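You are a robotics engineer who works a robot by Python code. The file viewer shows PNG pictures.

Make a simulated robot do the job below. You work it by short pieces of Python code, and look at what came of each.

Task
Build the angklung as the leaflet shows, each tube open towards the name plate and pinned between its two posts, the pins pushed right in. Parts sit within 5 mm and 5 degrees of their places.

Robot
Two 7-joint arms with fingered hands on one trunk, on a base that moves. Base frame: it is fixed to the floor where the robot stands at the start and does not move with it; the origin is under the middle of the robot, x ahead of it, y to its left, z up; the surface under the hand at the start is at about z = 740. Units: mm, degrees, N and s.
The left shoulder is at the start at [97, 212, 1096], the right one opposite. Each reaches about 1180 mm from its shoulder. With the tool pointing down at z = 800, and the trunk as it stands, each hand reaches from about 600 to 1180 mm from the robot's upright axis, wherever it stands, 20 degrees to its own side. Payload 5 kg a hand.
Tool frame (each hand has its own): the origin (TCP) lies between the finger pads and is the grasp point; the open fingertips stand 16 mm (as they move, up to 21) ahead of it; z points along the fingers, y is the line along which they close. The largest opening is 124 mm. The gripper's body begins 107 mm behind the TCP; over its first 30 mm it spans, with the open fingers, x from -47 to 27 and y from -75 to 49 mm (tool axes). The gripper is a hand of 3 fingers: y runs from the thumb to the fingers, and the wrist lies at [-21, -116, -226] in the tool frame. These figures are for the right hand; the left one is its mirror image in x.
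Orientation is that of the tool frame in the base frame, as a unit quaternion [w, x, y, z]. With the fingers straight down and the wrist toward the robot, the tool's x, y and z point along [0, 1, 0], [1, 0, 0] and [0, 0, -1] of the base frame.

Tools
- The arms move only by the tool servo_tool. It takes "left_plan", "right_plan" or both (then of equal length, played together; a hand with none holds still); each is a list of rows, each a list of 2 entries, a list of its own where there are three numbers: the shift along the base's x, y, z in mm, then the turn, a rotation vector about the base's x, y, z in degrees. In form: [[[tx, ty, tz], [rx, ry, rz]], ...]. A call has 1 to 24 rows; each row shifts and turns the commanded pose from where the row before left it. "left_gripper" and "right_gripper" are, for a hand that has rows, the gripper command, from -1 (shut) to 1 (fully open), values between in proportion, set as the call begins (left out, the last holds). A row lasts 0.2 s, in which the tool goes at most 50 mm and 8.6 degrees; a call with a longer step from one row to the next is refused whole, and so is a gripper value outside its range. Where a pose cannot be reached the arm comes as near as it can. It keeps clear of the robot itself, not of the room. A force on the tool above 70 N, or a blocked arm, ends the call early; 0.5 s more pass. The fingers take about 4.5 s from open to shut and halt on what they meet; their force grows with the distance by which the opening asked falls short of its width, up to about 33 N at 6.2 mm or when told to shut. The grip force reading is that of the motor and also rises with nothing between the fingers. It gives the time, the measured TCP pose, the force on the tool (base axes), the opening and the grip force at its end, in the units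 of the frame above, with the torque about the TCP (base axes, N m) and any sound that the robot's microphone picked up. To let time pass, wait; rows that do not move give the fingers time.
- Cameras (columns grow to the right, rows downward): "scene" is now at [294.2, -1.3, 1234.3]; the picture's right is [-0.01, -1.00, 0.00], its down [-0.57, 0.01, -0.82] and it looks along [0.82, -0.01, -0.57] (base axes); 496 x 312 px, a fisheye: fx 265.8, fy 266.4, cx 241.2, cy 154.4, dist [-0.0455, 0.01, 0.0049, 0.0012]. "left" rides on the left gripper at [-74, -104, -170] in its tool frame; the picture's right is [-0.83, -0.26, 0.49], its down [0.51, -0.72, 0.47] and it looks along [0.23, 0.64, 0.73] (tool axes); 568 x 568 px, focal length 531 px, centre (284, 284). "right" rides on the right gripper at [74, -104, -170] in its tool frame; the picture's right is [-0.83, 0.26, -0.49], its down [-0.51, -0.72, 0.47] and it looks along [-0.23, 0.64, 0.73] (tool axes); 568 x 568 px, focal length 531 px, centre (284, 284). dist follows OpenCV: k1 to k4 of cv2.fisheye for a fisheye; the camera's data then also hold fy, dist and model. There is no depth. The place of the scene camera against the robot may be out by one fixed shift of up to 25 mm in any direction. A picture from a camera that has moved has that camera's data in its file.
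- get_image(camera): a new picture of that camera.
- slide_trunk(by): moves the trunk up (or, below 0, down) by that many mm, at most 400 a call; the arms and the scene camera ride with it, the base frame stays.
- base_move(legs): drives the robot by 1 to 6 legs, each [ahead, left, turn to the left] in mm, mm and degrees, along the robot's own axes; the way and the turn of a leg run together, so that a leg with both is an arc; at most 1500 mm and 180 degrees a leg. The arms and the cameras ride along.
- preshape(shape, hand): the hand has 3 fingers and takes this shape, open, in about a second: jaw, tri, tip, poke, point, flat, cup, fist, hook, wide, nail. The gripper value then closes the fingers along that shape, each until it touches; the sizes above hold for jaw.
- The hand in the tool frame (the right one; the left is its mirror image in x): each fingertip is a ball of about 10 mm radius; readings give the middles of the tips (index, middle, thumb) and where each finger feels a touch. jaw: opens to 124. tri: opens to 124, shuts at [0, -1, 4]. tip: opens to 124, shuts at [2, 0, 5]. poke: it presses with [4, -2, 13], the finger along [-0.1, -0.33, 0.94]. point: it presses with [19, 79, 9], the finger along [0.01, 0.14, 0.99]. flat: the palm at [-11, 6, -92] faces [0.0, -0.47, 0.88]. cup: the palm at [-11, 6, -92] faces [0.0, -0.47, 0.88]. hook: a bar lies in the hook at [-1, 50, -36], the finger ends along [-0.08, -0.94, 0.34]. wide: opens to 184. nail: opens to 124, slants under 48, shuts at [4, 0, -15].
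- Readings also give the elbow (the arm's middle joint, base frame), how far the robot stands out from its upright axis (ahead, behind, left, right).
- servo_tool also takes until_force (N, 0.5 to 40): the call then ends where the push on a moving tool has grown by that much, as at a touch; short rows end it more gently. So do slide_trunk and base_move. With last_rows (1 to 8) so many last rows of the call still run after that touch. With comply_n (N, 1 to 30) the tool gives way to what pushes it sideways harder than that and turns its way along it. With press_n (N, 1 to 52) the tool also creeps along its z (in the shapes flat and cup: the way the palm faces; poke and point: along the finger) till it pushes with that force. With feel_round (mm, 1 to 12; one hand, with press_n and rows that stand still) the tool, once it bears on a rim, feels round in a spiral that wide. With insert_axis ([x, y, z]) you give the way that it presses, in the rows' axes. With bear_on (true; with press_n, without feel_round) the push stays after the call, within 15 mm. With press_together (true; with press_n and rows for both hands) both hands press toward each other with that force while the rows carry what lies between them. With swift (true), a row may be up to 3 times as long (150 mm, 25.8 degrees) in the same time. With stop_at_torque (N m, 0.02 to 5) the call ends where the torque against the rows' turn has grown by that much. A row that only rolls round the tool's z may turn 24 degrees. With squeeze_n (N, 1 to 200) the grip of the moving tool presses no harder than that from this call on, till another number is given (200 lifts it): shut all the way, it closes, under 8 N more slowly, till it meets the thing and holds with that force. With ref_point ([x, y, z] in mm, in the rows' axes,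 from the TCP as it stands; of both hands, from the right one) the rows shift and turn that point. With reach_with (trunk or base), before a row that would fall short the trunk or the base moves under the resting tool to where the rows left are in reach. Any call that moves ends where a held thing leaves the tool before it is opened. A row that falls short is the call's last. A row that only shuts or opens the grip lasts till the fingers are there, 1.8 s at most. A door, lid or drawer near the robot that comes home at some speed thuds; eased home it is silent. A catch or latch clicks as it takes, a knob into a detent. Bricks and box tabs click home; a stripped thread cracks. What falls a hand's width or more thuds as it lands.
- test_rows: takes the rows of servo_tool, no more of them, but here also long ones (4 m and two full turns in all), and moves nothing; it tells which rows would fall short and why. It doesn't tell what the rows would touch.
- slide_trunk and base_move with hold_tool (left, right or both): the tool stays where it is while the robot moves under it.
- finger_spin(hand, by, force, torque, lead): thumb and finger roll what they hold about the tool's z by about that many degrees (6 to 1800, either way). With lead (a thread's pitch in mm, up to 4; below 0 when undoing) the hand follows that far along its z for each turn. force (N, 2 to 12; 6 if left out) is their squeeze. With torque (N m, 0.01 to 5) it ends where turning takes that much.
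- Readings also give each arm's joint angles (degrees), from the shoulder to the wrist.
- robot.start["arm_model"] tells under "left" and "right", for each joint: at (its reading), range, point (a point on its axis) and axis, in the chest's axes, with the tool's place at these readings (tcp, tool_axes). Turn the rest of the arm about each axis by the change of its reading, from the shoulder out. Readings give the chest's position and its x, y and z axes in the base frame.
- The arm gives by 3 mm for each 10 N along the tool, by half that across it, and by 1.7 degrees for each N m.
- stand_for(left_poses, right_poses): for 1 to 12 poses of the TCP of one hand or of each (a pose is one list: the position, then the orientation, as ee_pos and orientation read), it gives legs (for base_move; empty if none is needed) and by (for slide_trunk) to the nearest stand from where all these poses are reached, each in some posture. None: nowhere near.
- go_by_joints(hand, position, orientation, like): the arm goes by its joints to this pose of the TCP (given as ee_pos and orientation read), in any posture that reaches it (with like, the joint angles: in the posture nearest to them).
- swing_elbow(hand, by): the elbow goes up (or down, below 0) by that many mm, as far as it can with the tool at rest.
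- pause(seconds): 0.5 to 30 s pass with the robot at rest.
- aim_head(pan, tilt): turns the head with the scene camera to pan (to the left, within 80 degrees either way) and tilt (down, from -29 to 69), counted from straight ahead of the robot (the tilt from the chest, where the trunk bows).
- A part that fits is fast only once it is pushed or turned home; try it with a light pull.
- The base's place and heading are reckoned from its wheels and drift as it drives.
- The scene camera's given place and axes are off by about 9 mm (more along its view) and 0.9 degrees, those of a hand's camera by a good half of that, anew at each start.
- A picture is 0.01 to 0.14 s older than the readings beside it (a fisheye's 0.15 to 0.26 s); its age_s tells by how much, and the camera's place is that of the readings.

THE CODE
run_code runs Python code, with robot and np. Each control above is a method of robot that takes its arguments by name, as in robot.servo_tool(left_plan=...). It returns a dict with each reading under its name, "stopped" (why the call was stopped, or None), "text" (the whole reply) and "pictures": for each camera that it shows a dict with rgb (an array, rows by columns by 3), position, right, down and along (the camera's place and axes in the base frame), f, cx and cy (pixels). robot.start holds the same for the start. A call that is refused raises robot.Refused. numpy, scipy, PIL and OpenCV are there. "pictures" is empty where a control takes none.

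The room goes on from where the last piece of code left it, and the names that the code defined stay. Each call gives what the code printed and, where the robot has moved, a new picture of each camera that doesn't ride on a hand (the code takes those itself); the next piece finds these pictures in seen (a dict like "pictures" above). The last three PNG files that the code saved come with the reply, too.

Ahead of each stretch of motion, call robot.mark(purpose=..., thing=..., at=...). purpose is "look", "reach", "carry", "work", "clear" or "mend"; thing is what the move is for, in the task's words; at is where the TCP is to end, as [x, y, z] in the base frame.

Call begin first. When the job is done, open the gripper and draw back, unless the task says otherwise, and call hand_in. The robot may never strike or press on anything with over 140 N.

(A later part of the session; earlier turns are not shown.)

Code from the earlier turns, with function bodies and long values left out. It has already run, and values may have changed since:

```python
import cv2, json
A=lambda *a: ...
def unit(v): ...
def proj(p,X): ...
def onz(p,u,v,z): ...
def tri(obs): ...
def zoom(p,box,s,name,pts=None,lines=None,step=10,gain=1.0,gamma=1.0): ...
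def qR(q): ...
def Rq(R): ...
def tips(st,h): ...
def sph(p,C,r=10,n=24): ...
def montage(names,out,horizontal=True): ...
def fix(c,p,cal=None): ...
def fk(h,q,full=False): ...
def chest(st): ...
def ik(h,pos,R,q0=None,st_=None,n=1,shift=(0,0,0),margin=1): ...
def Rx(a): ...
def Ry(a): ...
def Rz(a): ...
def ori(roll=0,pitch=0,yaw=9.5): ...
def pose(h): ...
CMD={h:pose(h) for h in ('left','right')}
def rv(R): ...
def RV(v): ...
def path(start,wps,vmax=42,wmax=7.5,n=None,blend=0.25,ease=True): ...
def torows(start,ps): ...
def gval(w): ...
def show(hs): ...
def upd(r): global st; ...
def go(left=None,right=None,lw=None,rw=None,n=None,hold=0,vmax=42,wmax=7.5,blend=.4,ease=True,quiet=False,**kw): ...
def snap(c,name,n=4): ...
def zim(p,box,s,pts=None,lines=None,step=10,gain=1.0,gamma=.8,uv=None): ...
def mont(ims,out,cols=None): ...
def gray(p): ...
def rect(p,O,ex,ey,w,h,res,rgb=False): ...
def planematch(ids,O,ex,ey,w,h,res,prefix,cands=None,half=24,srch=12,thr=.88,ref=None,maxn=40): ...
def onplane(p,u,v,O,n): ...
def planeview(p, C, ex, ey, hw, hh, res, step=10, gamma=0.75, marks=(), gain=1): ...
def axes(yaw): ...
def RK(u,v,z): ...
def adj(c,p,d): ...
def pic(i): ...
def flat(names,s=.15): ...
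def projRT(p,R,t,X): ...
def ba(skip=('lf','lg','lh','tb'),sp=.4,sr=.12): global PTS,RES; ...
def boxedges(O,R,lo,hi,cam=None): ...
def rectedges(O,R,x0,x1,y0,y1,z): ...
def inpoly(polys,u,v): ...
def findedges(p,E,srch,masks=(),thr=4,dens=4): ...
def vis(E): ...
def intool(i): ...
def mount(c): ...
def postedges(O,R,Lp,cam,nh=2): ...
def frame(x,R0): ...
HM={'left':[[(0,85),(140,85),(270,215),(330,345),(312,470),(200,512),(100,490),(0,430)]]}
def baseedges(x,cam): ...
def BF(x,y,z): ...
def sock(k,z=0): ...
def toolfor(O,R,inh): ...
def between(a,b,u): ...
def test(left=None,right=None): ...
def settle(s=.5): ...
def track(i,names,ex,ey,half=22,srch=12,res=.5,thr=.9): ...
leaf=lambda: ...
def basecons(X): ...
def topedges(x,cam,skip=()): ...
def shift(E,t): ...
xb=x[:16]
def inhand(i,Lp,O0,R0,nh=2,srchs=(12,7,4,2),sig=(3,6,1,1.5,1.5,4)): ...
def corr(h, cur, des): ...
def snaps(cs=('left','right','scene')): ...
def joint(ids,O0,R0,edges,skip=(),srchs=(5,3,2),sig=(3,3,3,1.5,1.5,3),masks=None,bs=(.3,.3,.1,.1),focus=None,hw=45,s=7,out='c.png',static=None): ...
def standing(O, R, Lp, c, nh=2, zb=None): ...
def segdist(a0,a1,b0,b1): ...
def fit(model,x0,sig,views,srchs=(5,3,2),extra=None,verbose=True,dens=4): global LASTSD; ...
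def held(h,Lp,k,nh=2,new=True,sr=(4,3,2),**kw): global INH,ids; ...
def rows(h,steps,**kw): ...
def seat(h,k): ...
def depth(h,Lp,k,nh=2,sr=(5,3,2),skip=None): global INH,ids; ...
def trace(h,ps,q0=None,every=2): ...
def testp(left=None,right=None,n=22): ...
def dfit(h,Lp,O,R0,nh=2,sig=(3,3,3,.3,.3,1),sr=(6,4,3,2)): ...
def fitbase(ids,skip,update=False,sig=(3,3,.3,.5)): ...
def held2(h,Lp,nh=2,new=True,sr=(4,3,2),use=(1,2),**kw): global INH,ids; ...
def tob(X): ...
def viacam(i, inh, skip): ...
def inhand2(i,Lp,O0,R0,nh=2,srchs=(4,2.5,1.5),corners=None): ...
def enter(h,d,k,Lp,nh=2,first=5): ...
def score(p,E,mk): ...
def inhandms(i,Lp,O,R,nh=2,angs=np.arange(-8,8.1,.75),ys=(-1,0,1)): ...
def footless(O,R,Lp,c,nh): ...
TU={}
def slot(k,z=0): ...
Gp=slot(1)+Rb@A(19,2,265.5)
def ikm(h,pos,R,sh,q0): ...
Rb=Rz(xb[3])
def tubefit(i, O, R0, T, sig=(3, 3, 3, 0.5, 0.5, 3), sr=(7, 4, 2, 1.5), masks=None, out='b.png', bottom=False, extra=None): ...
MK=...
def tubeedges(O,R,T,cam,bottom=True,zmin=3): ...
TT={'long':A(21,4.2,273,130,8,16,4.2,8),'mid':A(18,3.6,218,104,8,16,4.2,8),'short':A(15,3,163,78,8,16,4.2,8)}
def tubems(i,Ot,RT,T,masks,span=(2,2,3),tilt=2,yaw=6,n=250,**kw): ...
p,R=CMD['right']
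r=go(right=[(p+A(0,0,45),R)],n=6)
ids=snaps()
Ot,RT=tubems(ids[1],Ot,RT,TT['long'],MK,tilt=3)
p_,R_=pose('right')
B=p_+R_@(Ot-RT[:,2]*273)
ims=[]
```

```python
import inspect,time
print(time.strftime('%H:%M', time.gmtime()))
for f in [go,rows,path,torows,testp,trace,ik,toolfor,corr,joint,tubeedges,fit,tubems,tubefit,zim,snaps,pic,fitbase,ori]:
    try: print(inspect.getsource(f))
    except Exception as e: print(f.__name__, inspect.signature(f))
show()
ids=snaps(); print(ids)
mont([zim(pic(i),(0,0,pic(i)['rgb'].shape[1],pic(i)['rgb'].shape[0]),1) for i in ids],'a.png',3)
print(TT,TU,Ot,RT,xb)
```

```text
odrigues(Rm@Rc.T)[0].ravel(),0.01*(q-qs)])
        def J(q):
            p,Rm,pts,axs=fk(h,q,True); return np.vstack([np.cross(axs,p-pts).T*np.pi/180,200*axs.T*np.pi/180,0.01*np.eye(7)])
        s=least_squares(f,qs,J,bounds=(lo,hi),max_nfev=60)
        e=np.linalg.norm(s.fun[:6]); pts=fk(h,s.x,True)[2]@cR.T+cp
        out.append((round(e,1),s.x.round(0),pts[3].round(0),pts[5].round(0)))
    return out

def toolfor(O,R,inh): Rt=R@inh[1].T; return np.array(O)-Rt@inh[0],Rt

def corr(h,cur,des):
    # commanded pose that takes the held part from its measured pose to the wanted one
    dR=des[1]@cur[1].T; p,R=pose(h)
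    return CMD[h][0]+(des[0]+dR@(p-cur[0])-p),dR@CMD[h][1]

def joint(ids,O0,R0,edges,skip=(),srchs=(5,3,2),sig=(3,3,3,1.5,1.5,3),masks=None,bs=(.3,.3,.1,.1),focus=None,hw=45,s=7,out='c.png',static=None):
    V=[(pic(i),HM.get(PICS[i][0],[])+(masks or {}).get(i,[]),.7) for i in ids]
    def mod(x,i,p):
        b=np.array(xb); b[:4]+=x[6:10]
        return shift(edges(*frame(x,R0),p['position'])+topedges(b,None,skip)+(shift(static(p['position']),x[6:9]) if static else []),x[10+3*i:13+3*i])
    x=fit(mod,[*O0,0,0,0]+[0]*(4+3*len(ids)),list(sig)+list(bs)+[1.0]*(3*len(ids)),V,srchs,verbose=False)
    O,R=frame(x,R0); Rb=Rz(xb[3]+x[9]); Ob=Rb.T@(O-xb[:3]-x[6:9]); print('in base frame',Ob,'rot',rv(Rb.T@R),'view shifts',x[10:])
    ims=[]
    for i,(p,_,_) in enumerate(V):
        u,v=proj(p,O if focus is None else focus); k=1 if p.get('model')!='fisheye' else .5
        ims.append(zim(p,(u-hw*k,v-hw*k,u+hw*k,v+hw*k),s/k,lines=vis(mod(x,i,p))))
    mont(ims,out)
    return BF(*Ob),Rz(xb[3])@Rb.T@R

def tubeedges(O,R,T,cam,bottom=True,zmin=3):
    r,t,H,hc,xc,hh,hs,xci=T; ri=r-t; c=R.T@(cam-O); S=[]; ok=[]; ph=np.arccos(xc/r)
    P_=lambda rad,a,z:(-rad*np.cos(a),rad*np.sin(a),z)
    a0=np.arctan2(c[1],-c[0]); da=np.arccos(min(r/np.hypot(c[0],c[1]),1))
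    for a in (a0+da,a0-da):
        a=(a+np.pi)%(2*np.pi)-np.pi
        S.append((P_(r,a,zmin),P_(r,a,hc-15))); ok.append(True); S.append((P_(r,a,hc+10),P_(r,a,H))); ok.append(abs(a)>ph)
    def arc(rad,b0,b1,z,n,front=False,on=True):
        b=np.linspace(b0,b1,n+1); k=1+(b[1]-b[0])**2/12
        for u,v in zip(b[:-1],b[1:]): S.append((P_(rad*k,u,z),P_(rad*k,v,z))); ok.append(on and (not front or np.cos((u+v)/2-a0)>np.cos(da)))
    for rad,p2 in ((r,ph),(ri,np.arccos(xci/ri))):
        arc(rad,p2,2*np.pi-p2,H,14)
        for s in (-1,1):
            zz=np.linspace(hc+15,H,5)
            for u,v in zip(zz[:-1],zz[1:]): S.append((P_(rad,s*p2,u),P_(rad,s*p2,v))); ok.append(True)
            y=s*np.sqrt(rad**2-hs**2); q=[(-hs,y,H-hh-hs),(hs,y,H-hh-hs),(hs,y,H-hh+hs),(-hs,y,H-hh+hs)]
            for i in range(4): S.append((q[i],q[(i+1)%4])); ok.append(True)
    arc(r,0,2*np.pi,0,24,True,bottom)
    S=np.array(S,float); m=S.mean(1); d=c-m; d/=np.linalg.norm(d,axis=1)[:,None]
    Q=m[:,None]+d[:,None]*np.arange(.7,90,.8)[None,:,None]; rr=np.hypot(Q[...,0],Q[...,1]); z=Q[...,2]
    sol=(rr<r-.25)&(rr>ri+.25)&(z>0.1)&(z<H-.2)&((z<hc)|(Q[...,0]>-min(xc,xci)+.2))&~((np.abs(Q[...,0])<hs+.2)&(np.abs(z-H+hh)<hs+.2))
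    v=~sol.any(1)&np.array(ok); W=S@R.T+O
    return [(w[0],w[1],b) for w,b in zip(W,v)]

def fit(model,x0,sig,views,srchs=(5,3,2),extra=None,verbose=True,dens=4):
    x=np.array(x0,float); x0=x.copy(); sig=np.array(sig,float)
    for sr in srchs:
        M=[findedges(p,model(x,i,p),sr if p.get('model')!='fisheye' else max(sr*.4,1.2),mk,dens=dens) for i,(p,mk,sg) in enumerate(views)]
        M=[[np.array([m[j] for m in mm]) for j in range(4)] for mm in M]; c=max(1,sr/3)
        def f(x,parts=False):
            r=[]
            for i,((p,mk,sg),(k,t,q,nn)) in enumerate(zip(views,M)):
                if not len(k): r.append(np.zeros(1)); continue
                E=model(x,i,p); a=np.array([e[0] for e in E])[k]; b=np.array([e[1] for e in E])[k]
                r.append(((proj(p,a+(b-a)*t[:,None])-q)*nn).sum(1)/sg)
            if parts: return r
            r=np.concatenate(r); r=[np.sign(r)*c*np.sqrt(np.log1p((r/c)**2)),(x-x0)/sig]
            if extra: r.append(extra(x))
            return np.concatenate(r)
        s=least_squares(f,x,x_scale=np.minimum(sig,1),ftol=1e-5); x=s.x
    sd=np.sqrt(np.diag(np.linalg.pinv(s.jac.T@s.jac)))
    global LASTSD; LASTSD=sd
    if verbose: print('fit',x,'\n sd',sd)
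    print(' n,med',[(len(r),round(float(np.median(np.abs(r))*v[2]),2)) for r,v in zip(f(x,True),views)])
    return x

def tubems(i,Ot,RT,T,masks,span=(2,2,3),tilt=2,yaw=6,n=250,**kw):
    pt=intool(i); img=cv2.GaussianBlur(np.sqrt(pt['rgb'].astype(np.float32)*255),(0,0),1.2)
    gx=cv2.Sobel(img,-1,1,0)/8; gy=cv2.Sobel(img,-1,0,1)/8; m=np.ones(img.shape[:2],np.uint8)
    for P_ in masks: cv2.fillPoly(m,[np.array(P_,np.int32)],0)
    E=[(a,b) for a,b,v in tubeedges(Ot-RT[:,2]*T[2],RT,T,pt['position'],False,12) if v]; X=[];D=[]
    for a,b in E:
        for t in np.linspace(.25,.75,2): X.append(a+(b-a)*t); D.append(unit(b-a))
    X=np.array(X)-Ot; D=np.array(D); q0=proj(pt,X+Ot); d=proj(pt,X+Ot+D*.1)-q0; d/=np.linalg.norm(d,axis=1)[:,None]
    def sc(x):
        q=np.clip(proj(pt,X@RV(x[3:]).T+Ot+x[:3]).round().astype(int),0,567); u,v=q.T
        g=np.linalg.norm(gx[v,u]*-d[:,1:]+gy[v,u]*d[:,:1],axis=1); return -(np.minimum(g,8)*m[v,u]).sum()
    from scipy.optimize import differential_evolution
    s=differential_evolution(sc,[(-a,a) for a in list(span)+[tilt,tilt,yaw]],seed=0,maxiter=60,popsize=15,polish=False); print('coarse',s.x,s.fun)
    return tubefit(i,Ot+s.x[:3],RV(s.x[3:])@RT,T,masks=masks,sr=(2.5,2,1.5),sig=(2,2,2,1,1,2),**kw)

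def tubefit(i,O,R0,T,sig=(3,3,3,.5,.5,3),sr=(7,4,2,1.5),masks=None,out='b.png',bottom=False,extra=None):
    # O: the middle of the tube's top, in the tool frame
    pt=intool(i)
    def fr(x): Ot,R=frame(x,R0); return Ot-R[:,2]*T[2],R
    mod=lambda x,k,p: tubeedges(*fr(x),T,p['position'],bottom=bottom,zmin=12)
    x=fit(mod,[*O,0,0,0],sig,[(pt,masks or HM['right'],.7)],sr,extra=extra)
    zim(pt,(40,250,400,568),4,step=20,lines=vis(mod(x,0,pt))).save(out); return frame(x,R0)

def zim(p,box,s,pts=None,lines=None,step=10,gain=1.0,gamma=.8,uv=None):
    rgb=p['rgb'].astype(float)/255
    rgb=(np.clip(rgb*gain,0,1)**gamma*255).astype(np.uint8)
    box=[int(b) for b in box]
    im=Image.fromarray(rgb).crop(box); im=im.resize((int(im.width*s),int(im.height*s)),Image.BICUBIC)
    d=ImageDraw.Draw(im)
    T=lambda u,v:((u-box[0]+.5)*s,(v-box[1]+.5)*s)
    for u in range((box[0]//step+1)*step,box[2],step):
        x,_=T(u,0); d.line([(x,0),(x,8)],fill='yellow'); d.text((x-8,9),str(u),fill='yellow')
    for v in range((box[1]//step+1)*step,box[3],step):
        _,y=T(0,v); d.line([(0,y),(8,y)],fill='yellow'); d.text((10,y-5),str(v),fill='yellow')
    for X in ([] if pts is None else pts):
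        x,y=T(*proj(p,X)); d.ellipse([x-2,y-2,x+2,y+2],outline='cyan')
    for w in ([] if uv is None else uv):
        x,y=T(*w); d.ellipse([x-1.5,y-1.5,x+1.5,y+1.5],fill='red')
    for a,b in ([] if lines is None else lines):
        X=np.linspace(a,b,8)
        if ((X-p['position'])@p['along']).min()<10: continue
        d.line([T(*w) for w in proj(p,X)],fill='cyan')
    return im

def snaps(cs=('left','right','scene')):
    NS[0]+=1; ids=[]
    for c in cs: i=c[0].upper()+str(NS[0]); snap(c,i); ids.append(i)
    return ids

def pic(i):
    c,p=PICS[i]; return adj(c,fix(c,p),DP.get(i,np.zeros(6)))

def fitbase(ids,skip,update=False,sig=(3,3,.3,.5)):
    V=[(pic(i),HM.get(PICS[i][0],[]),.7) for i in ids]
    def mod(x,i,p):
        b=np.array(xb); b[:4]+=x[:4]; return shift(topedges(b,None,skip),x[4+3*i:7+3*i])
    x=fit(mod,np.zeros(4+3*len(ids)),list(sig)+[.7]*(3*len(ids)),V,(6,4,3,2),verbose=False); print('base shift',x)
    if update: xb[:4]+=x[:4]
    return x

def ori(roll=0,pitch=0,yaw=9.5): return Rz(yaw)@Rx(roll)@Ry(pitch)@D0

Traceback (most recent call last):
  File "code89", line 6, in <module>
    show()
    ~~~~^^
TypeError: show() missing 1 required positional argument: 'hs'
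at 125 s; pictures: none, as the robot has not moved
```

```python
show(['left','right'])
ids=snaps(); print(ids)
mont([zim(pic(i),(0,0,pic(i)['rgb'].shape[1],pic(i)['rgb'].shape[0]),1,step=50) for i in ids],'a.png',3)
print(TT,TU,Ot,RT,xb)
```

```text
t 125.2 stopped None chest [30.1, -7.2, 1107.8] base [-48.3, -4.0, -0.1]
left [484.3 206.1 879.6] dpos [-0.2  0.3  0. ] drot [0.04 0.04 0.07] F [0.5, -0.9, 0.1] M [-0.01, -0.01, -0.02] w 26.5 gf 0.1
  tips [[-8.6, 22.2, 4.7], [15.9, 23.2, 3.6], [0.2, -24.8, 3.6]] q [65.8, 96.9, -53.9, 138.8, 70.8, -3.4, 75.8] elb [52.0, 685.4, 1134.9]
right [ 895.  -360.4 1078.2] dpos [-0.46  0.13  0.2 ] drot [-0.09  0.07 -0.13] F [0.7, -0.9, 0.0] M [0.02, 0.04, 0.01] w 0.0 gf 6.7
  tips [[8.1, 8.1, 4.8], [-15.4, 8.2, 4.4], [0.5, -10.8, 3.4]] q [120.0, 42.0, -50.9, 71.1, -114.6, 85.2, -170.1] elb [418.9, -520.3, 1085.4]
   right_touch [[6.1, 1.4, 5.1], [-13.2, -0.2, 3.3], [2.0, -2.5, 2.7]]
   right joints allow a turn about the tool's z of [130.0, 0.0]
['L58', 'R58', 'S58']
{'long': array([ 21. ,   4.2, 273. , 130. ,   8. ,  16. ,   4.2,   8. ]), 'mid': array([ 18. ,   3.6, 218. , 104. ,   8. ,  16. ,   4.2,   8. ]), 'short': array([ 15. ,   3. , 163. ,  78. ,   8. ,  16. ,   4.2,   8. ])} {'long': (array([ 879.04, -367.25,  770.  ]), np.float64(9.774306551370081), array([ 21.16,   4.33, 272.96, 130.  ,   8.09,  16.23,   4.22,   8.01])), 'mid': (array([ 893.84, -451.99,  770.  ]), np.float64(9.504139173678675), array([ 17.96,   3.72, 218.21, 104.  ,   9.73,  16.05,   4.14,   8.02])), 'short': (array([ 864.75, -283.54,  770.  ]), np.float64(11.045110137041798), array([ 15.  ,   3.13, 162.99,  78.  ,   7.56,  16.03,   4.21,   7.89]))} [ -0.61 -18.2   -8.  ] [[-0.06  1.    0.01]
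 [ 1.    0.06 -0.01]
 [-0.01  0.01 -1.  ]] [628.79  -4.   794.63   9.58 124.63  23.86  44.    70.    36.    66.03   7.22   5.12   4.41  13.35  12.01  10.12]
at 125 s; pictures: a.png
```

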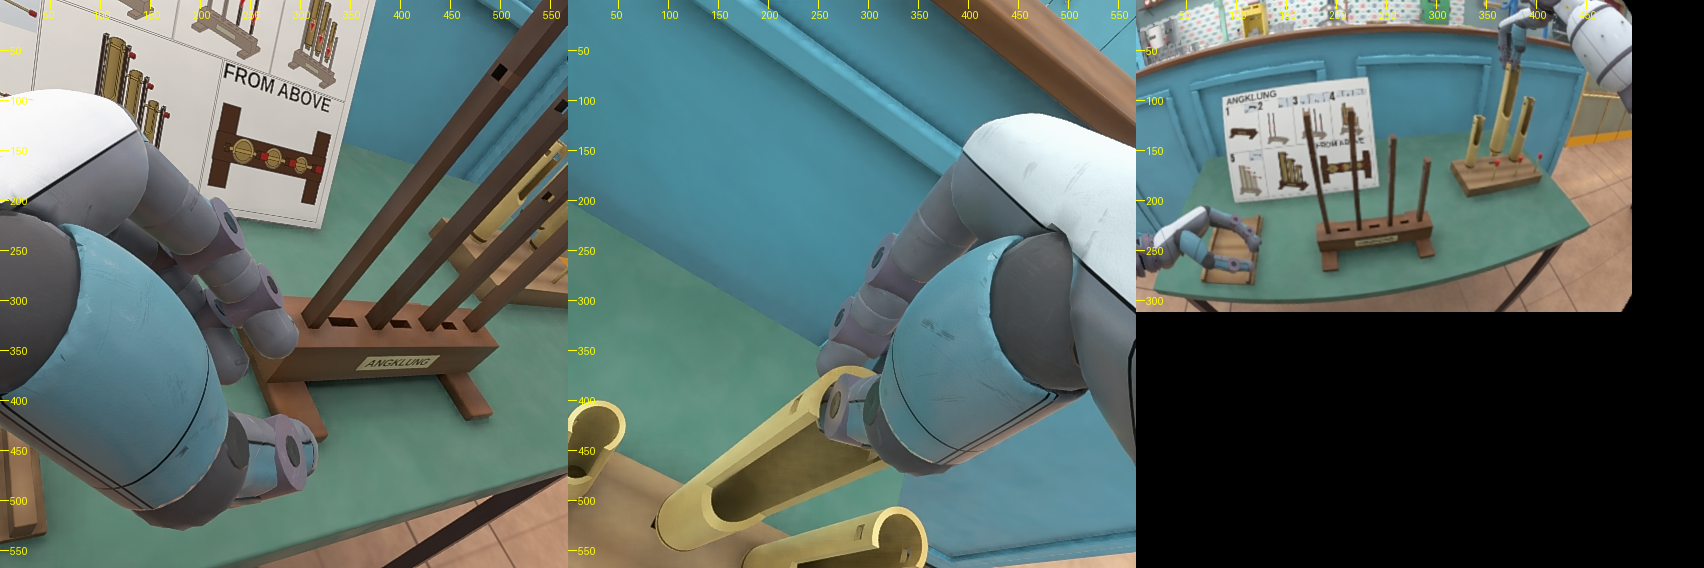

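```python
inhL=(Ot-RT[:,2]*273,RT)
def tp(O,R=None,inh=None): return toolfor(O,Rb if R is None else R,inh or inhL)
p0,R0_=CMD['right']; Rnow=R0_@RT
W=[tp(A(872,-367,866),Rnow),tp(A(770,-350,872)),tp(BF(75,-200,62)),tp(BF(75,66,30)),tp(BF(0,66,25))]
for w in W: print(w[0],rv(w[1]@ori(0,0,0).T))
P=path(CMD['right'],W,blend=.4); print(len(P))
for p,R in P:
    b=p+R@inhL[0]; q=tob(b)
    d=[np.hypot(max(abs(q[0])-7,0),max(abs(q[1]-y)-5,0))-21 for y in (99,33,-33,-99)]
    print(b,q,np.round(d,1),round(np.hypot(*(b-TU['short'][0])[:2])-36),round(np.hypot(*(b-TU['mid'][0])[:2])-39),round(np.hypot(b[0]-799,b[1]+337)-28))
testp(None,W)
for o in trace('right',P)[::2]: print(o)
```

```text
[ 887.43 -360.86 1130.98] [-0. -0. 11.]
[ 787.54 -345.3  1136.88] [ 0.47  0.45 12.83]
[ 753.57 -184.04 1121.51] [ 0.47  0.45 12.83]
[ 709.31   78.26 1089.51] [ 0.47  0.45 12.83]
[ 635.36   65.78 1084.51] [ 0.47  0.45 12.83]
18
[ 877.87 -366.76  827.28] [ 185.24 -399.15   32.65] [503.4 441.8 381.7 323.8] 48 48 56
[ 872.31 -366.68  854.46] [ 179.77 -398.15   59.83] [500.6 438.8 378.4 320.1] 47 49 51
[ 840.89 -361.81  867.83] [ 149.6  -388.11   73.2 ] [481.8 418.9 357.  296.9] 46 66 21
[ 800.02 -354.25  870.15] [ 110.56 -373.86   75.52] [458.2 394.  330.5 268. ] 60 96 -11
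[ 771.54 -334.23  870.12] [  85.81 -349.38   75.49] [429.3 364.5 300.2 236.7] 70 131 0
[ 759.07 -298.12  867.05] [  79.52 -311.7    72.43] [391.1 326.4 262.1 199. ] 71 166 28
[ 750.61 -257.97  863.23] [  77.86 -270.7    68.6 ] [350.5 286.  222.3 160.1] 81 202 65
[ 742.36 -217.8   859.27] [  76.4  -229.71   64.64] [310.1 245.9 182.9 122.6] 103 240 104
[ 734.61 -177.56  854.97] [  75.46 -188.75   60.34] [269.9 206.3 144.6  87.9] 132 278 144
[ 727.37 -137.27  850.33] [  75.03 -147.82   55.7 ] [230.2 167.5 108.2  59.9] 165 317 184
[720.54 -96.93 845.43] [  75.  -106.9   50.8] [191.1 130.1  75.8  47.1] 200 356 225
[713.73 -56.59 840.5 ] [ 75.   -65.99  45.88] [152.8  95.   52.5  52.5] 237 395 265
[706.92 -16.24 835.58] [ 75.   -25.07  40.96] [116.1  65.3  47.1  75.8] 274 435 306
[700.11  24.1  830.66] [75.   15.84 36.03] [ 82.6  48.1  59.9 108.2] 313 475 346
[690.37  60.34 825.93] [71.43 53.2  31.3 ] [ 55.3  45.2  82.7 139.7] 350 512 384
[660.38  68.26 822.5 ] [43.17 66.   27.88] [ 24.7  24.7  79.7 143. ] 371 531 400
[632.    63.48 820.59] [14.39 66.   25.96] [  8.    8.   73.3 139.2] 382 539 406
[617.81  61.08 819.63] [-0. 66. 25.] [  7.   7.  73. 139.] 388 544 409
every row is in reach
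right fingertips at the last pose, as now bent (base frame): [[641.0, 76.0, 1080.0], [646.0, 53.0, 1080.0], [624.0, 64.0, 1082.0]]
0 [ 893. -361. 1092.] 0.0 [ 121.   42.  -51.   71. -114.   86. -170.] [ 422. -517. 1089.] [ 784. -404. 1318.]
2 [ 857. -356. 1133.] 0.0 [ 123.   44.  -50.   76. -112.   90. -168.] [ 411. -531. 1103.] [ 749. -401. 1358.]
4 [ 789. -329. 1135.] 0.0 [ 121.   49.  -49.   89. -109.   94. -160.] [ 382. -561. 1093.] [ 683. -377. 1361.]
6 [ 768. -253. 1128.] 0.0 [ 121.   46.  -50.   95. -110.   95. -152.] [ 400. -543. 1090.] [ 662. -301. 1354.]
8 [ 752. -173. 1120.] 0.0 [ 121.   41.  -52.   99. -112.   97. -144.] [ 428. -509. 1089.] [ 646. -221. 1346.]
10 [ 738.  -92. 1110.] 0.0 [ 122.   34.  -54.  102. -115.   99. -136.] [ 458. -465. 1091.] [ 632. -140. 1336.]
12 [ 724.  -12. 1100.] 0.0 [ 122.   27.  -56.  102. -118.  100. -130.] [ 486. -411. 1091.] [ 618.  -60. 1326.]
14 [ 708.   65. 1091.] 0.0 [ 123.   20.  -59.  101. -121.  102. -124.] [ 506. -354. 1094.] [ 602.   17. 1317.]
16 [ 650.   68. 1085.] 0.0 [ 122.   21.  -58.  109. -119.  106. -118.] [ 504. -361. 1089.] [ 543.   20. 1311.]
17 [ 635.   66. 1085.] 0.0 [ 122.   21.  -58.  111. -119.  107. -117.] [ 503. -364. 1086.] [ 529.   18. 1311.]
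(np.float64(0.0), array([ 121.,   42.,  -51.,   71., -114.,   86., -170.]), array([ 422., -517., 1089.]), array([ 784., -404., 1318.]))
(np.float64(0.0), array([ 123.,   44.,  -50.,   76., -112.,   90., -168.]), array([ 411., -531., 1103.]), array([ 749., -401., 1358.]))
(np.float64(0.0), array([ 121.,   49.,  -49.,   89., -109.,   94., -160.]), array([ 382., -561., 1093.]), array([ 683., -377., 1361.]))
(np.float64(0.0), array([ 121.,   46.,  -50.,   95., -110.,   95., -152.]), array([ 400., -543., 1090.]), array([ 662., -301., 1354.]))
(np.float64(0.0), array([ 121.,   41.,  -52.,   99., -112.,   97., -144.]), array([ 428., -509., 1089.]), array([ 646., -221., 1346.]))
(np.float64(0.0), array([ 122.,   34.,  -54.,  102., -115.,   99., -136.]), array([ 458., -465., 1091.]), array([ 632., -140., 1336.]))
(np.float64(0.0), array([ 122.,   27.,  -56.,  102., -118.,  100., -130.]), array([ 486., -411., 1091.]), array([ 618.,  -60., 1326.]))
(np.float64(0.0), array([ 123.,   20.,  -59.,  101., -121.,  102., -124.]), array([ 506., -354., 1094.]), array([ 602.,   17., 1317.]))
(np.float64(0.0), array([ 122.,   21.,  -58.,  109., -119.,  106., -118.]), array([ 504., -361., 1089.]), array([ 543.,   20., 1311.]))
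at 125 s; pictures: scene
```

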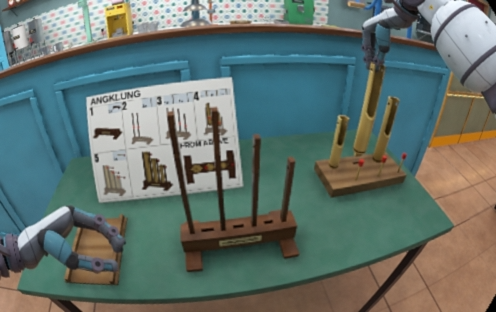

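```python
robot.mark(purpose='carry',thing='long tube',at=tp(BF(0,66,0))[0].round(0).tolist())
W=[tp(A(872,-367,866),Rnow),tp(A(770,-350,872)),tp(BF(75,-200,62)),tp(BF(80,66,30)),tp(BF(0,66,25))]
r=go(right=W,n=24)
ids=snaps(); print(ids)
mont([zim(pic(i),(0,0,pic(i)['rgb'].shape[1],pic(i)['rgb'].shape[0]),1,step=50) for i in ids],'a.png',3)
p,R=pose('right'); Oe,Re=p+R@inhL[0],R@RT
Om,Rm=joint([ids[0],ids[2]],Oe,Re,lambda O,R,c:tubeedges(O,R,TT['long'],c,True),skip=['p1','p2','p3','p4'],srchs=(6,4,3,2),hw=60,s=6)
print(tob(Oe))
```

```text
t 130.4 stopped None chest [28.8, -7.2, 1108.5] base [-48.3, -4.0, -0.1]
right [ 636.3   66.7 1083.6] dpos [ 0.94  0.92 -0.91] drot [-0.06 -0.05 -0.08] F [-0.5, 0.4, -0.5] M [-0.03, 0.02, -0.02] w 0.0 gf 7.3
  tips [[8.1, 8.1, 4.8], [-15.8, 8.4, 4.6], [0.5, -10.8, 3.4]] q [128.7, 24.2, -66.0, 111.2, -113.8, 100.1, -113.1] elb [496.4, -388.3, 1135.5]
   right_touch [[5.8, 0.9, 5.3], [-13.4, 0.1, 5.3], [3.5, -1.5, 2.4]]
   right joints allow a turn about the tool's z of [300.0, -50.0]
['L59', 'R59', 'S59']
 n,med [(241, 0.22), (206, 0.31)]
in base frame [ 1.68 72.73 27.22] rot [ 1.9  -0.36 -4.68] view shifts [ 0.47 -0.09 -0.79  0.08  1.13 -0.29]
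[ 1.27 66.46 24.08]
at 130 s; pictures: scene, a.png, c.png
```

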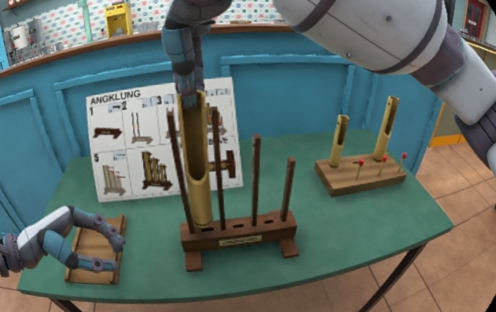

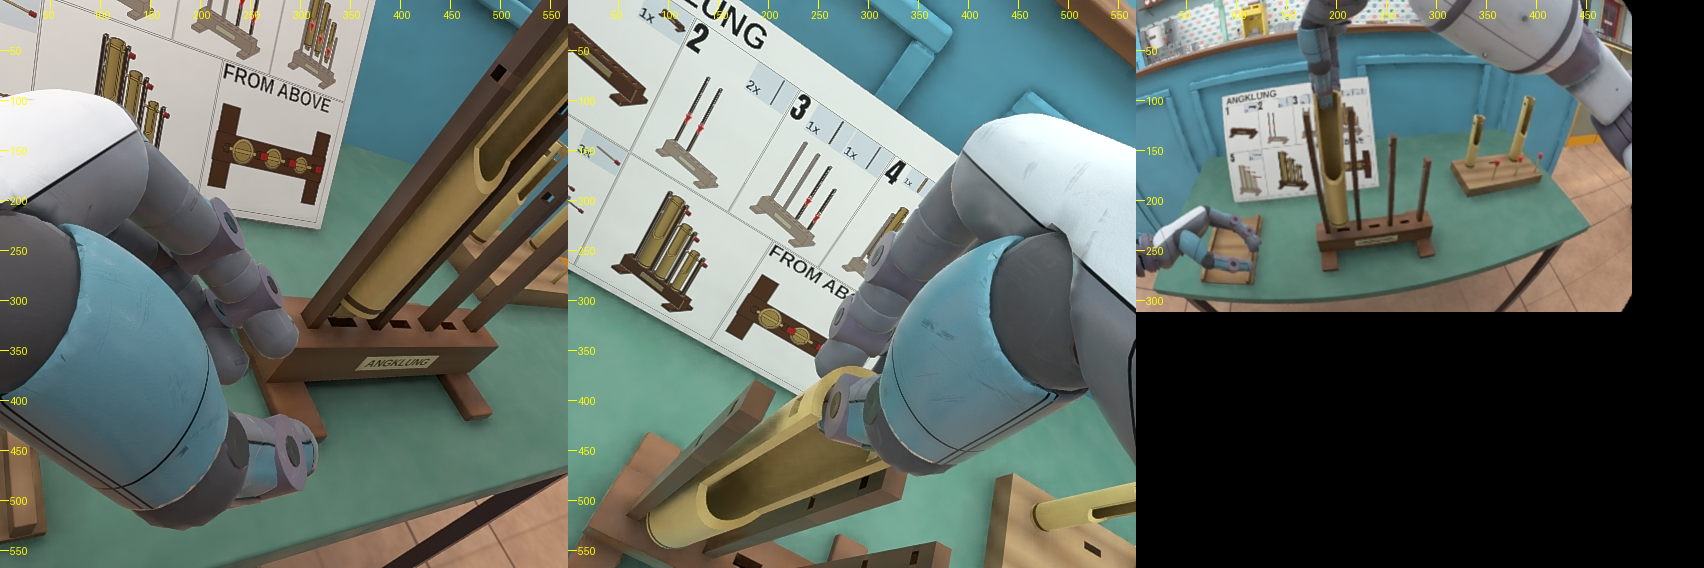

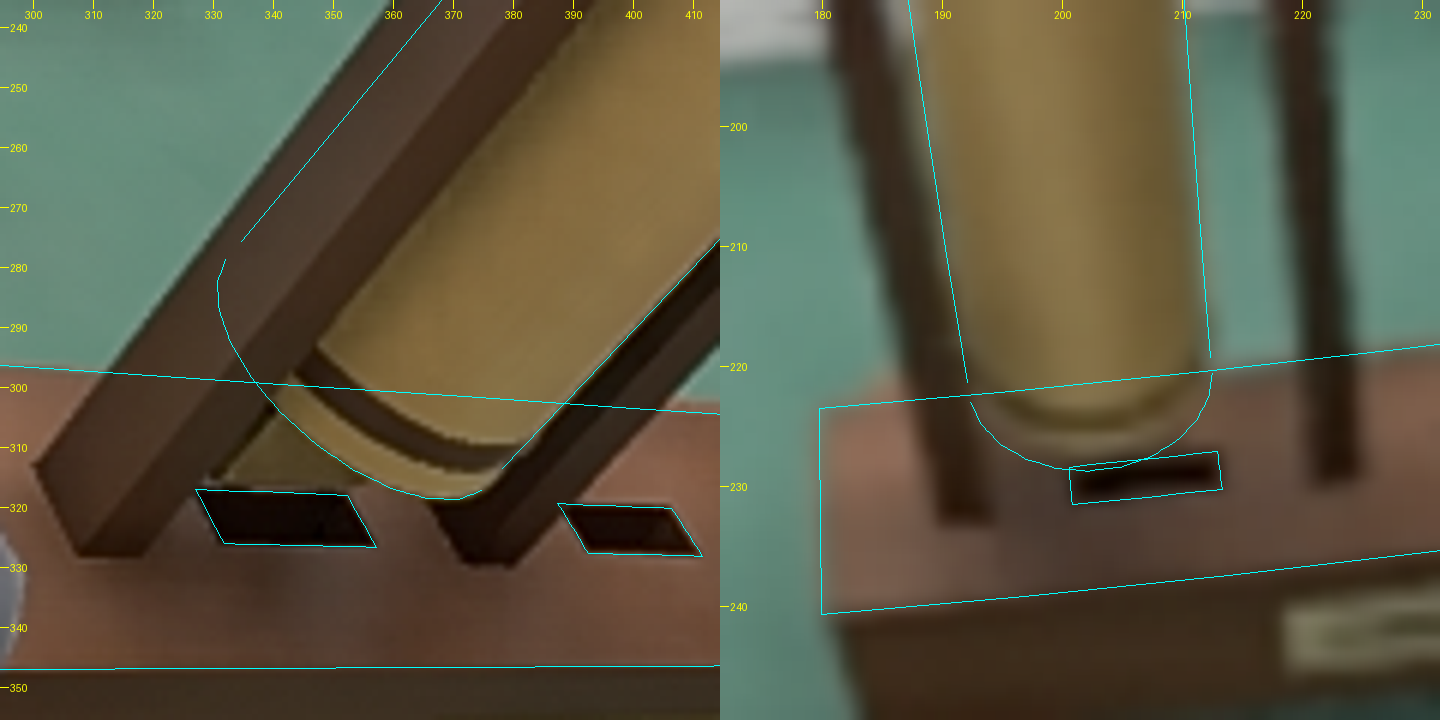

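```python
Ot2,RT2=tubems(ids[1],Ot,RT,TT['long'],MK,tilt=3)
print(Ot2,rv(RT2@RT.T))
Oe,Re=p+R@(Ot2-RT2[:,2]*273),R@RT2
print(tob(Oe),rv(Rb.T@Re))
print(MK,HM)
Om,Rm=joint(ids,Oe,Re,lambda O,R,c:tubeedges(O,R,TT['long'],c,True),skip=['p1','p2','p3','p4'],srchs=(3,2,1.5),hw=60,s=5,masks={ids[1]:MK})
mont([zim(pic(i),(40,330,340,568),3,step=20) for i in ('R58','R59')],'a.png',2)
```

```text
coarse [-0.31 -0.07 -1.21 -0.66  0.17 -0.67] -499.315623741829
fit [ -1.32 -18.11  -7.94   0.69   1.27  -0.37] 
 sd [0.17 0.26 0.47 0.16 0.15 0.19]
 n,med [(175, 0.15)]
[ -1.32 -18.11  -7.94] [ 0.02  1.45 -1.02]
[ 0.9 72.7 24.1] [1.39 0.05 0.94]
[[(568, 100), (400, 130), (300, 215), (255, 335), (275, 360), (300, 352), (303, 375), (315, 385), (305, 408), (255, 408), (235, 445), (245, 480), (330, 510), (568, 568)]] {'left': [[(0, 85), (140, 85), (270, 215), (330, 345), (312, 470), (200, 512), (100, 490), (0, 430)]], 'right': [[(567, 85), (427, 85), (297, 215), (237, 345), (255, 470), (367, 512), (467, 490), (567, 430)]]}
 n,med [(256, 0.17), (220, 0.2), (206, 0.31)]
in base frame [ 1.45 72.38 22.87] rot [1.51 0.1  0.67] view shifts [-0.12  0.55 -0.26  1.02  1.03 -1.01 -0.3   0.59  0.41]
at 130 s; pictures: b.png, c.png, a.png
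```

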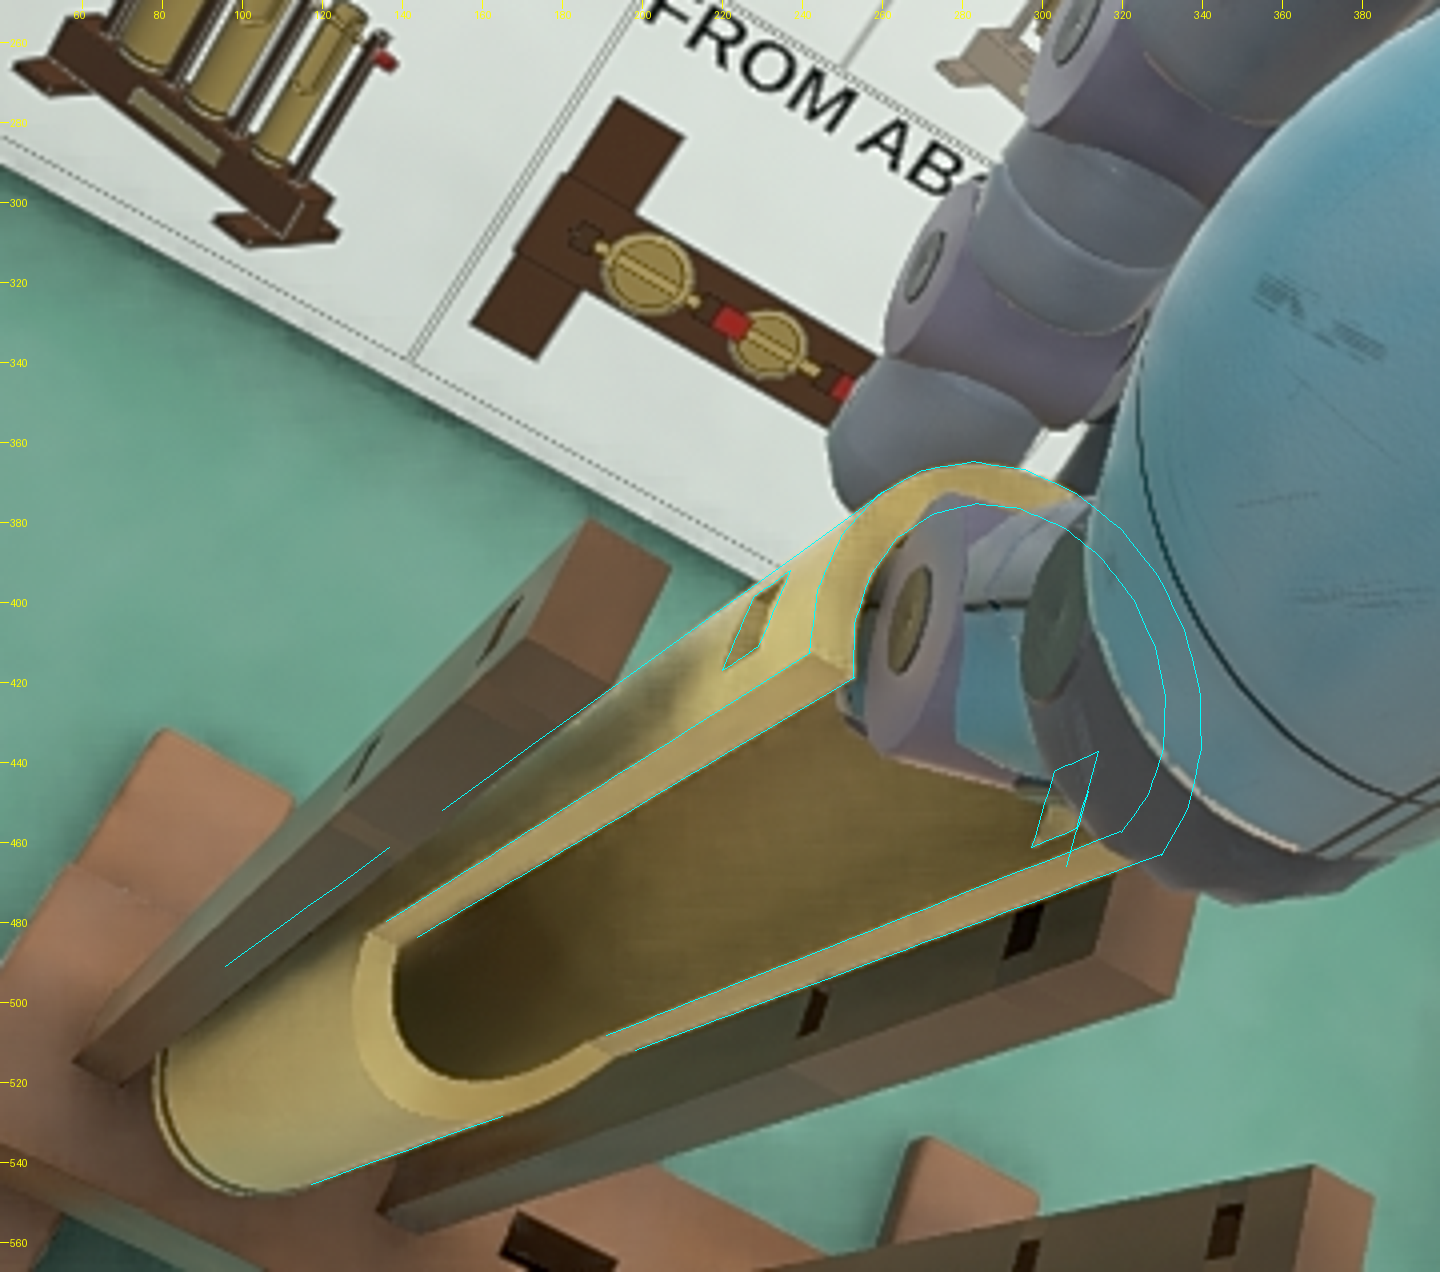

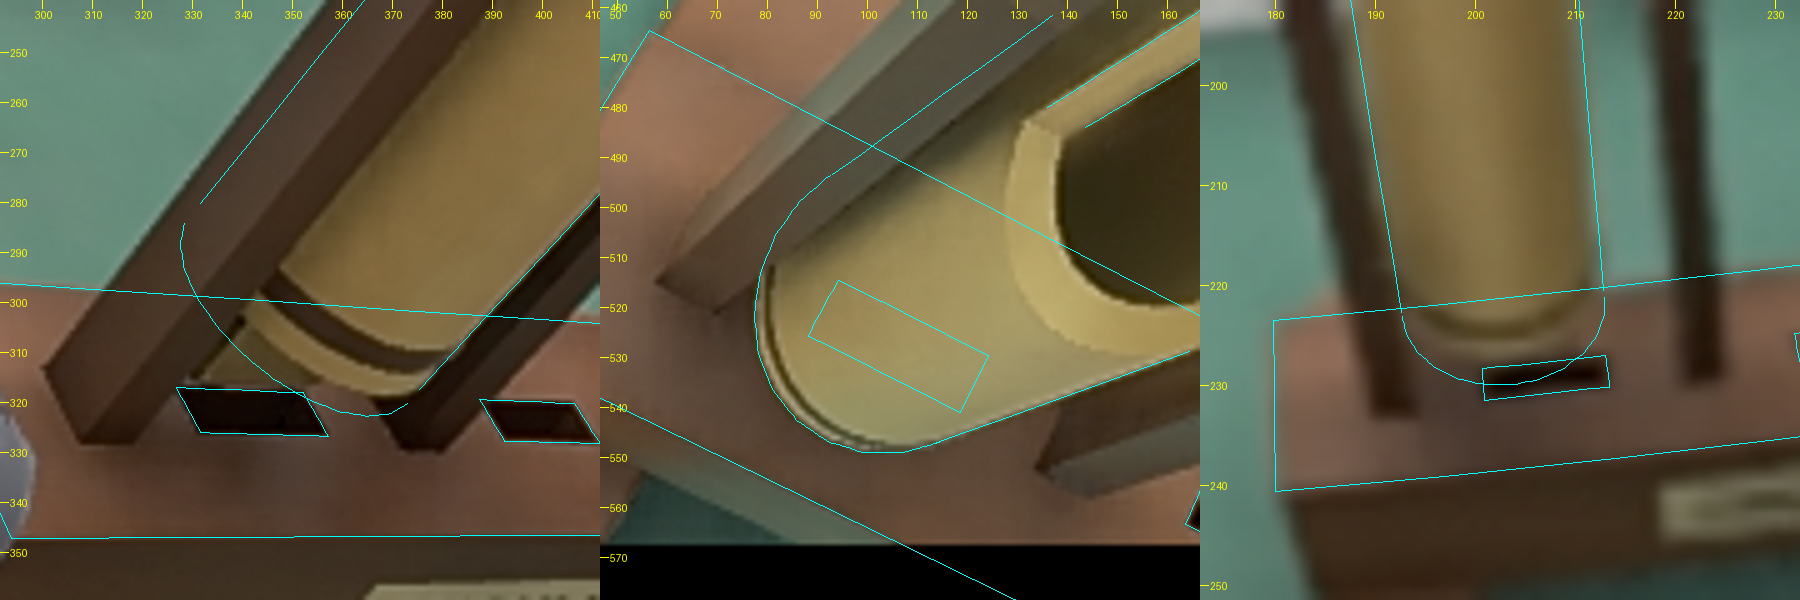

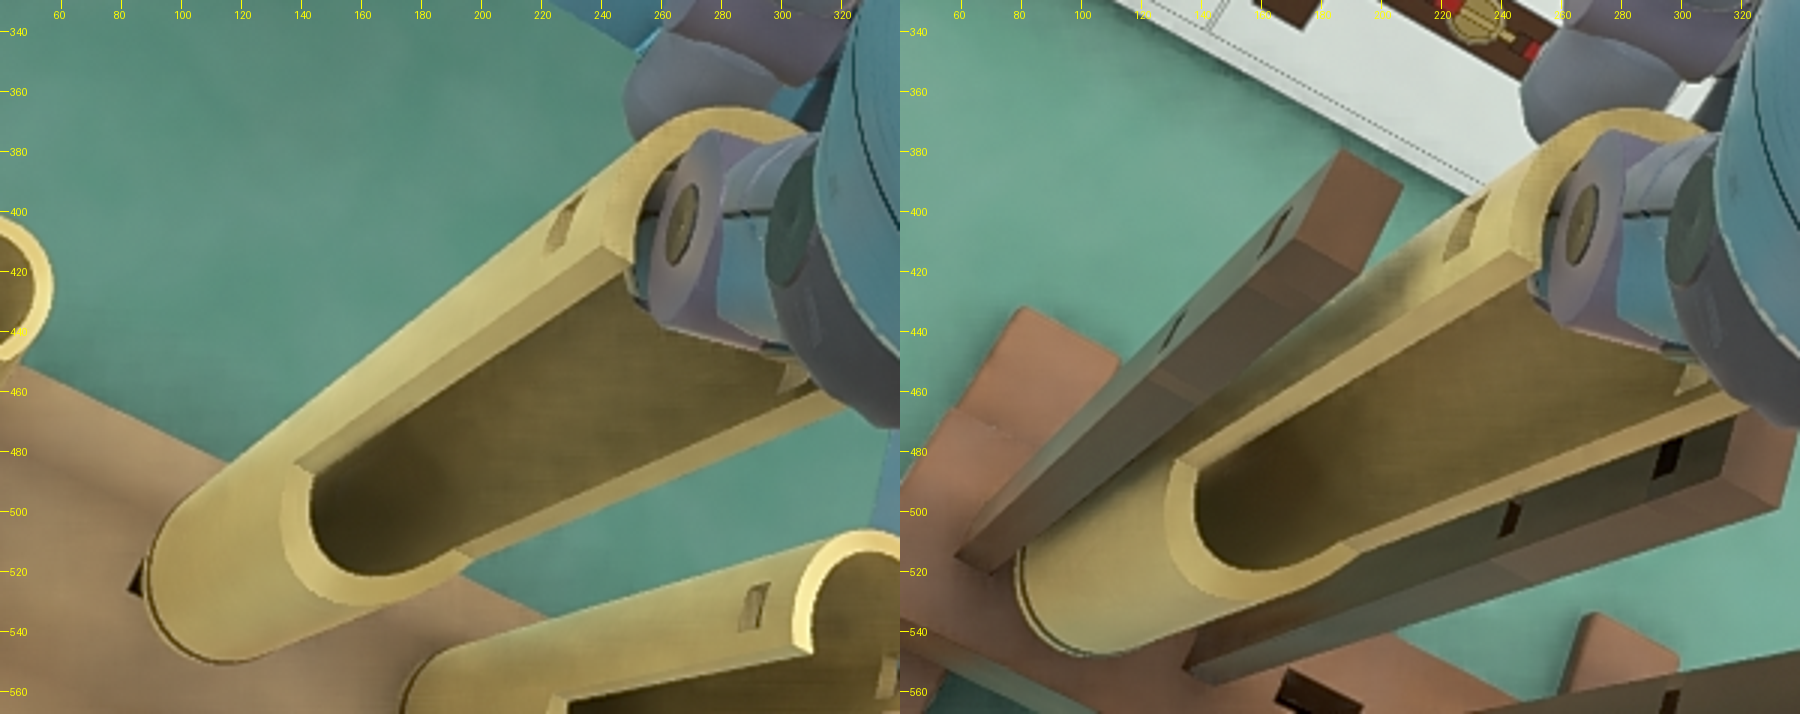

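```python
ids=snaps(); print(ids)
TAB={'long':(3.9,12.6),'mid':(3.9,10.8),'short':(3.9,9.0)}
def tube2(O,R,k,cam,zb=4,zt=-15,tab=None):
    T=TT[k]; r=T[0]; E=tubeedges(O,R,T,cam,False,16); c=R.T@(cam-O)
    a0=np.arctan2(c[1],-c[0]); da=np.arccos(min(r/np.hypot(c[0],c[1]),1)); b=np.linspace(a0-da,a0+da,13)
    P_=lambda a,z:R@A(-r*np.cos(a),r*np.sin(a),z)+O
    E+=[(P_(u,zb),P_(v,zb),True) for u,v in zip(b[:-1],b[1:])]
    tx,ty=tab or TAB[k]
    def seen(q):
        t=(zb-q[2])/(c[2]-q[2]); w=q+(c-q)*t; return np.hypot(w[0],w[1])>r+.5
    sx=np.sign(c[0]); sy=np.sign(c[1]); S=[((sx*tx,ty,zt),(sx*tx,-ty,zt)),((tx,sy*ty,zt),(-tx,sy*ty,zt)),((sx*tx,sy*ty,zt),(sx*tx,sy*ty,zb)),((-sx*tx,sy*ty,zt),(-sx*tx,sy*ty,zb)),((sx*tx,-sy*ty,zt),(sx*tx,-sy*ty,zb))]
    for a,b in S:
        X=np.linspace(a,b,4)
        for u,v in zip(X[:-1],X[1:]): E.append((R@u+O,R@v+O,seen((u+v)/2)))
    return E
PT=[273.7,273.7,218.7,163.7]
def occl(E,cam):
    c=tob(cam); out=[]
    for a,b,v in E:
        if v:
            m=tob((a+b)/2); d=c-m
            for k,y in enumerate((99,33,-33,-99)):
                lo=A(-9,y-7,0); hi=A(9,y+7,PT[k]); t1=(lo-m)/d; t2=(hi-m)/d
                if max(np.minimum(t1,t2).max(),0)<min(np.maximum(t1,t2).min(),1): v=False
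        out.append((a,b,v))
    return out
Om,Rm=joint(ids,Om,Rm,lambda O,R,c:occl(tube2(O,R,'long',c),c),skip=['p1','p2','p3','p4'],srchs=(3,2,1.5),hw=35,s=9,masks={ids[1]:MK})
```

```text
['L60', 'R60', 'S60']
 n,med [(257, 0.15), (182, 0.15), (194, 0.3)]
in base frame [ 0.76 73.32 23.89] rot [1.82 0.37 0.63] view shifts [ 0.15  0.1  -0.56  0.7   1.12  0.43 -0.07  0.71 -0.02]
at 130 s; pictures: c.png
```

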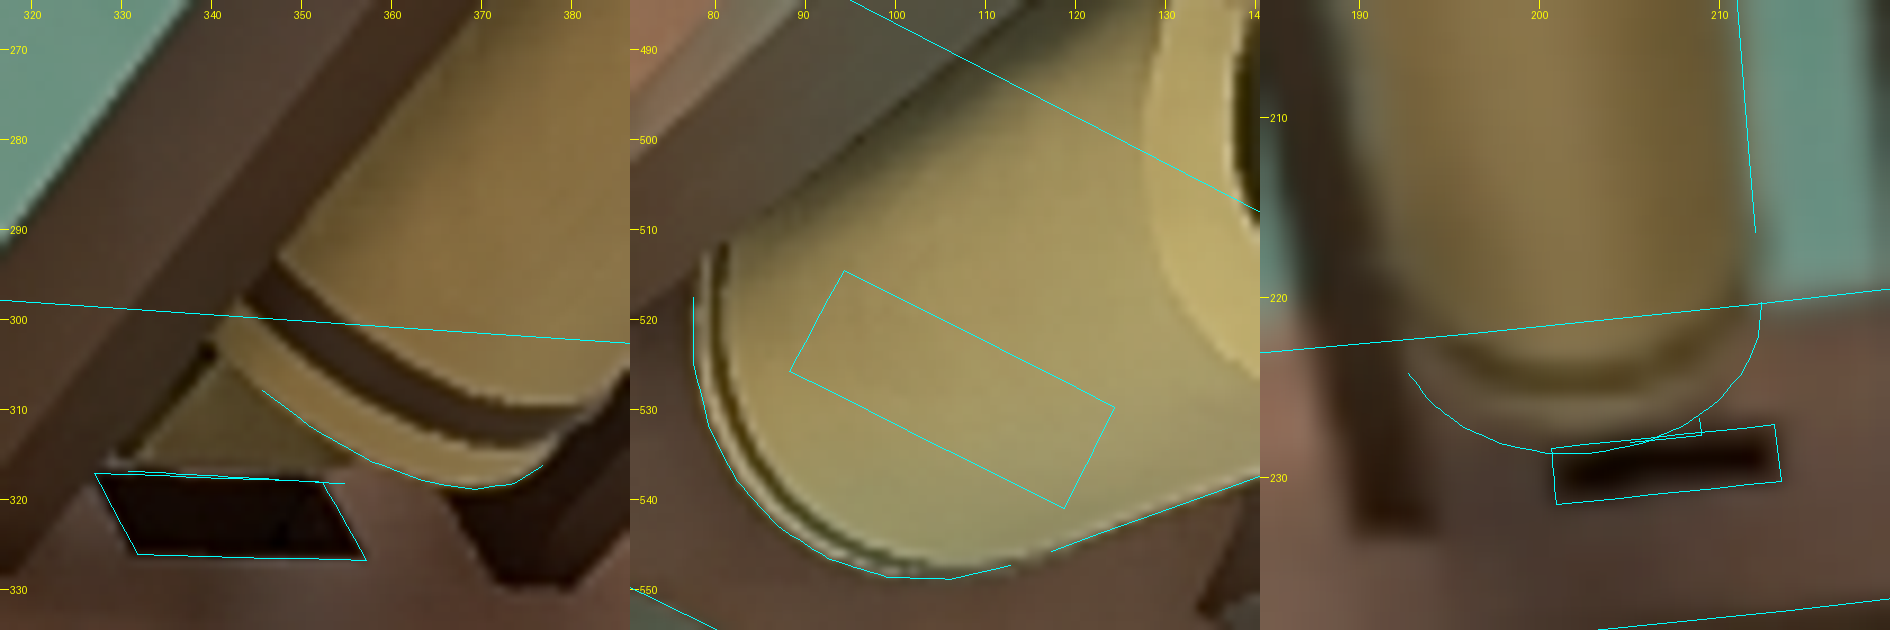

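```python
cur=(BF(1.0,72.9,23.9),Rb@RV(A(1.55,.15,.7)))
t1=corr('right',cur,(BF(0,66,22.5),Rb)); t2=corr('right',cur,(BF(0,66,18.5),Rb))
r=go(right=[t1,t2],n=6,vmax=2,wmax=.4)
ids=snaps(); print(ids)
Ot2,RT2=tubems(ids[1],Ot2,RT2,TT['long'],MK,tilt=3)
p,R=pose('right'); Oe,Re=p+R@(Ot2-RT2[:,2]*273),R@RT2
print(tob(Oe),rv(Rb.T@Re))
SK=['p1','p2','p3','p4']
Om,Rm=joint(ids,Oe,Re,lambda O,R,c:occl(tube2(O,R,'long',c,zt=-14),c),skip=SK+['t1'],srchs=(3,2,1.5),hw=35,s=9,masks={ids[1]:MK})
```

```text
t 131.9 stopped None chest [28.9, -7.2, 1108.5] base [-48.4, -4.0, -0.1]
right [ 635.3   67.  1079.3] dpos [1.64 1.45 0.12] drot [-0.05 -0.22  0.06] F [-1.1, -1.0, -1.5] M [0.03, 0.0, -0.04] w 0.0 gf 7.0
  tips [[8.1, 8.1, 4.8], [-15.8, 8.4, 4.6], [0.5, -10.8, 3.4]] q [131.9, 24.9, -70.2, 111.5, -112.4, 98.4, -111.6] elb [490.2, -389.0, 1154.3]
   right_touch [[6.1, 1.0, 5.4], [-13.5, 0.5, 5.1], [2.9, -2.5, 3.8]]
   right joints allow a turn about the tool's z of [300.0, -50.0]
['L61', 'R61', 'S61']
coarse [-0.09 -0.28 -0.72 -1.35  0.1   1.33] -492.9681224615954
fit [ -1.59 -18.31  -7.5    0.43   1.    -1.39] 
 sd [0.17 0.27 0.48 0.15 0.15 0.18]
 n,med [(178, 0.16)]
[ 5.34 71.31 19.33] [ 0.97 -1.12  0.43]
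 n,med [(248, 0.19), (203, 0.23), (189, 0.32)]
in base frame [ 3.87 69.5  18.11] rot [ 1.04 -0.99  0.47] view shifts [-0.85  2.31  0.51  1.65  0.5  -0.6  -0.31 -0.23  0.16]
at 132 s; pictures: scene, b.png, c.png
```

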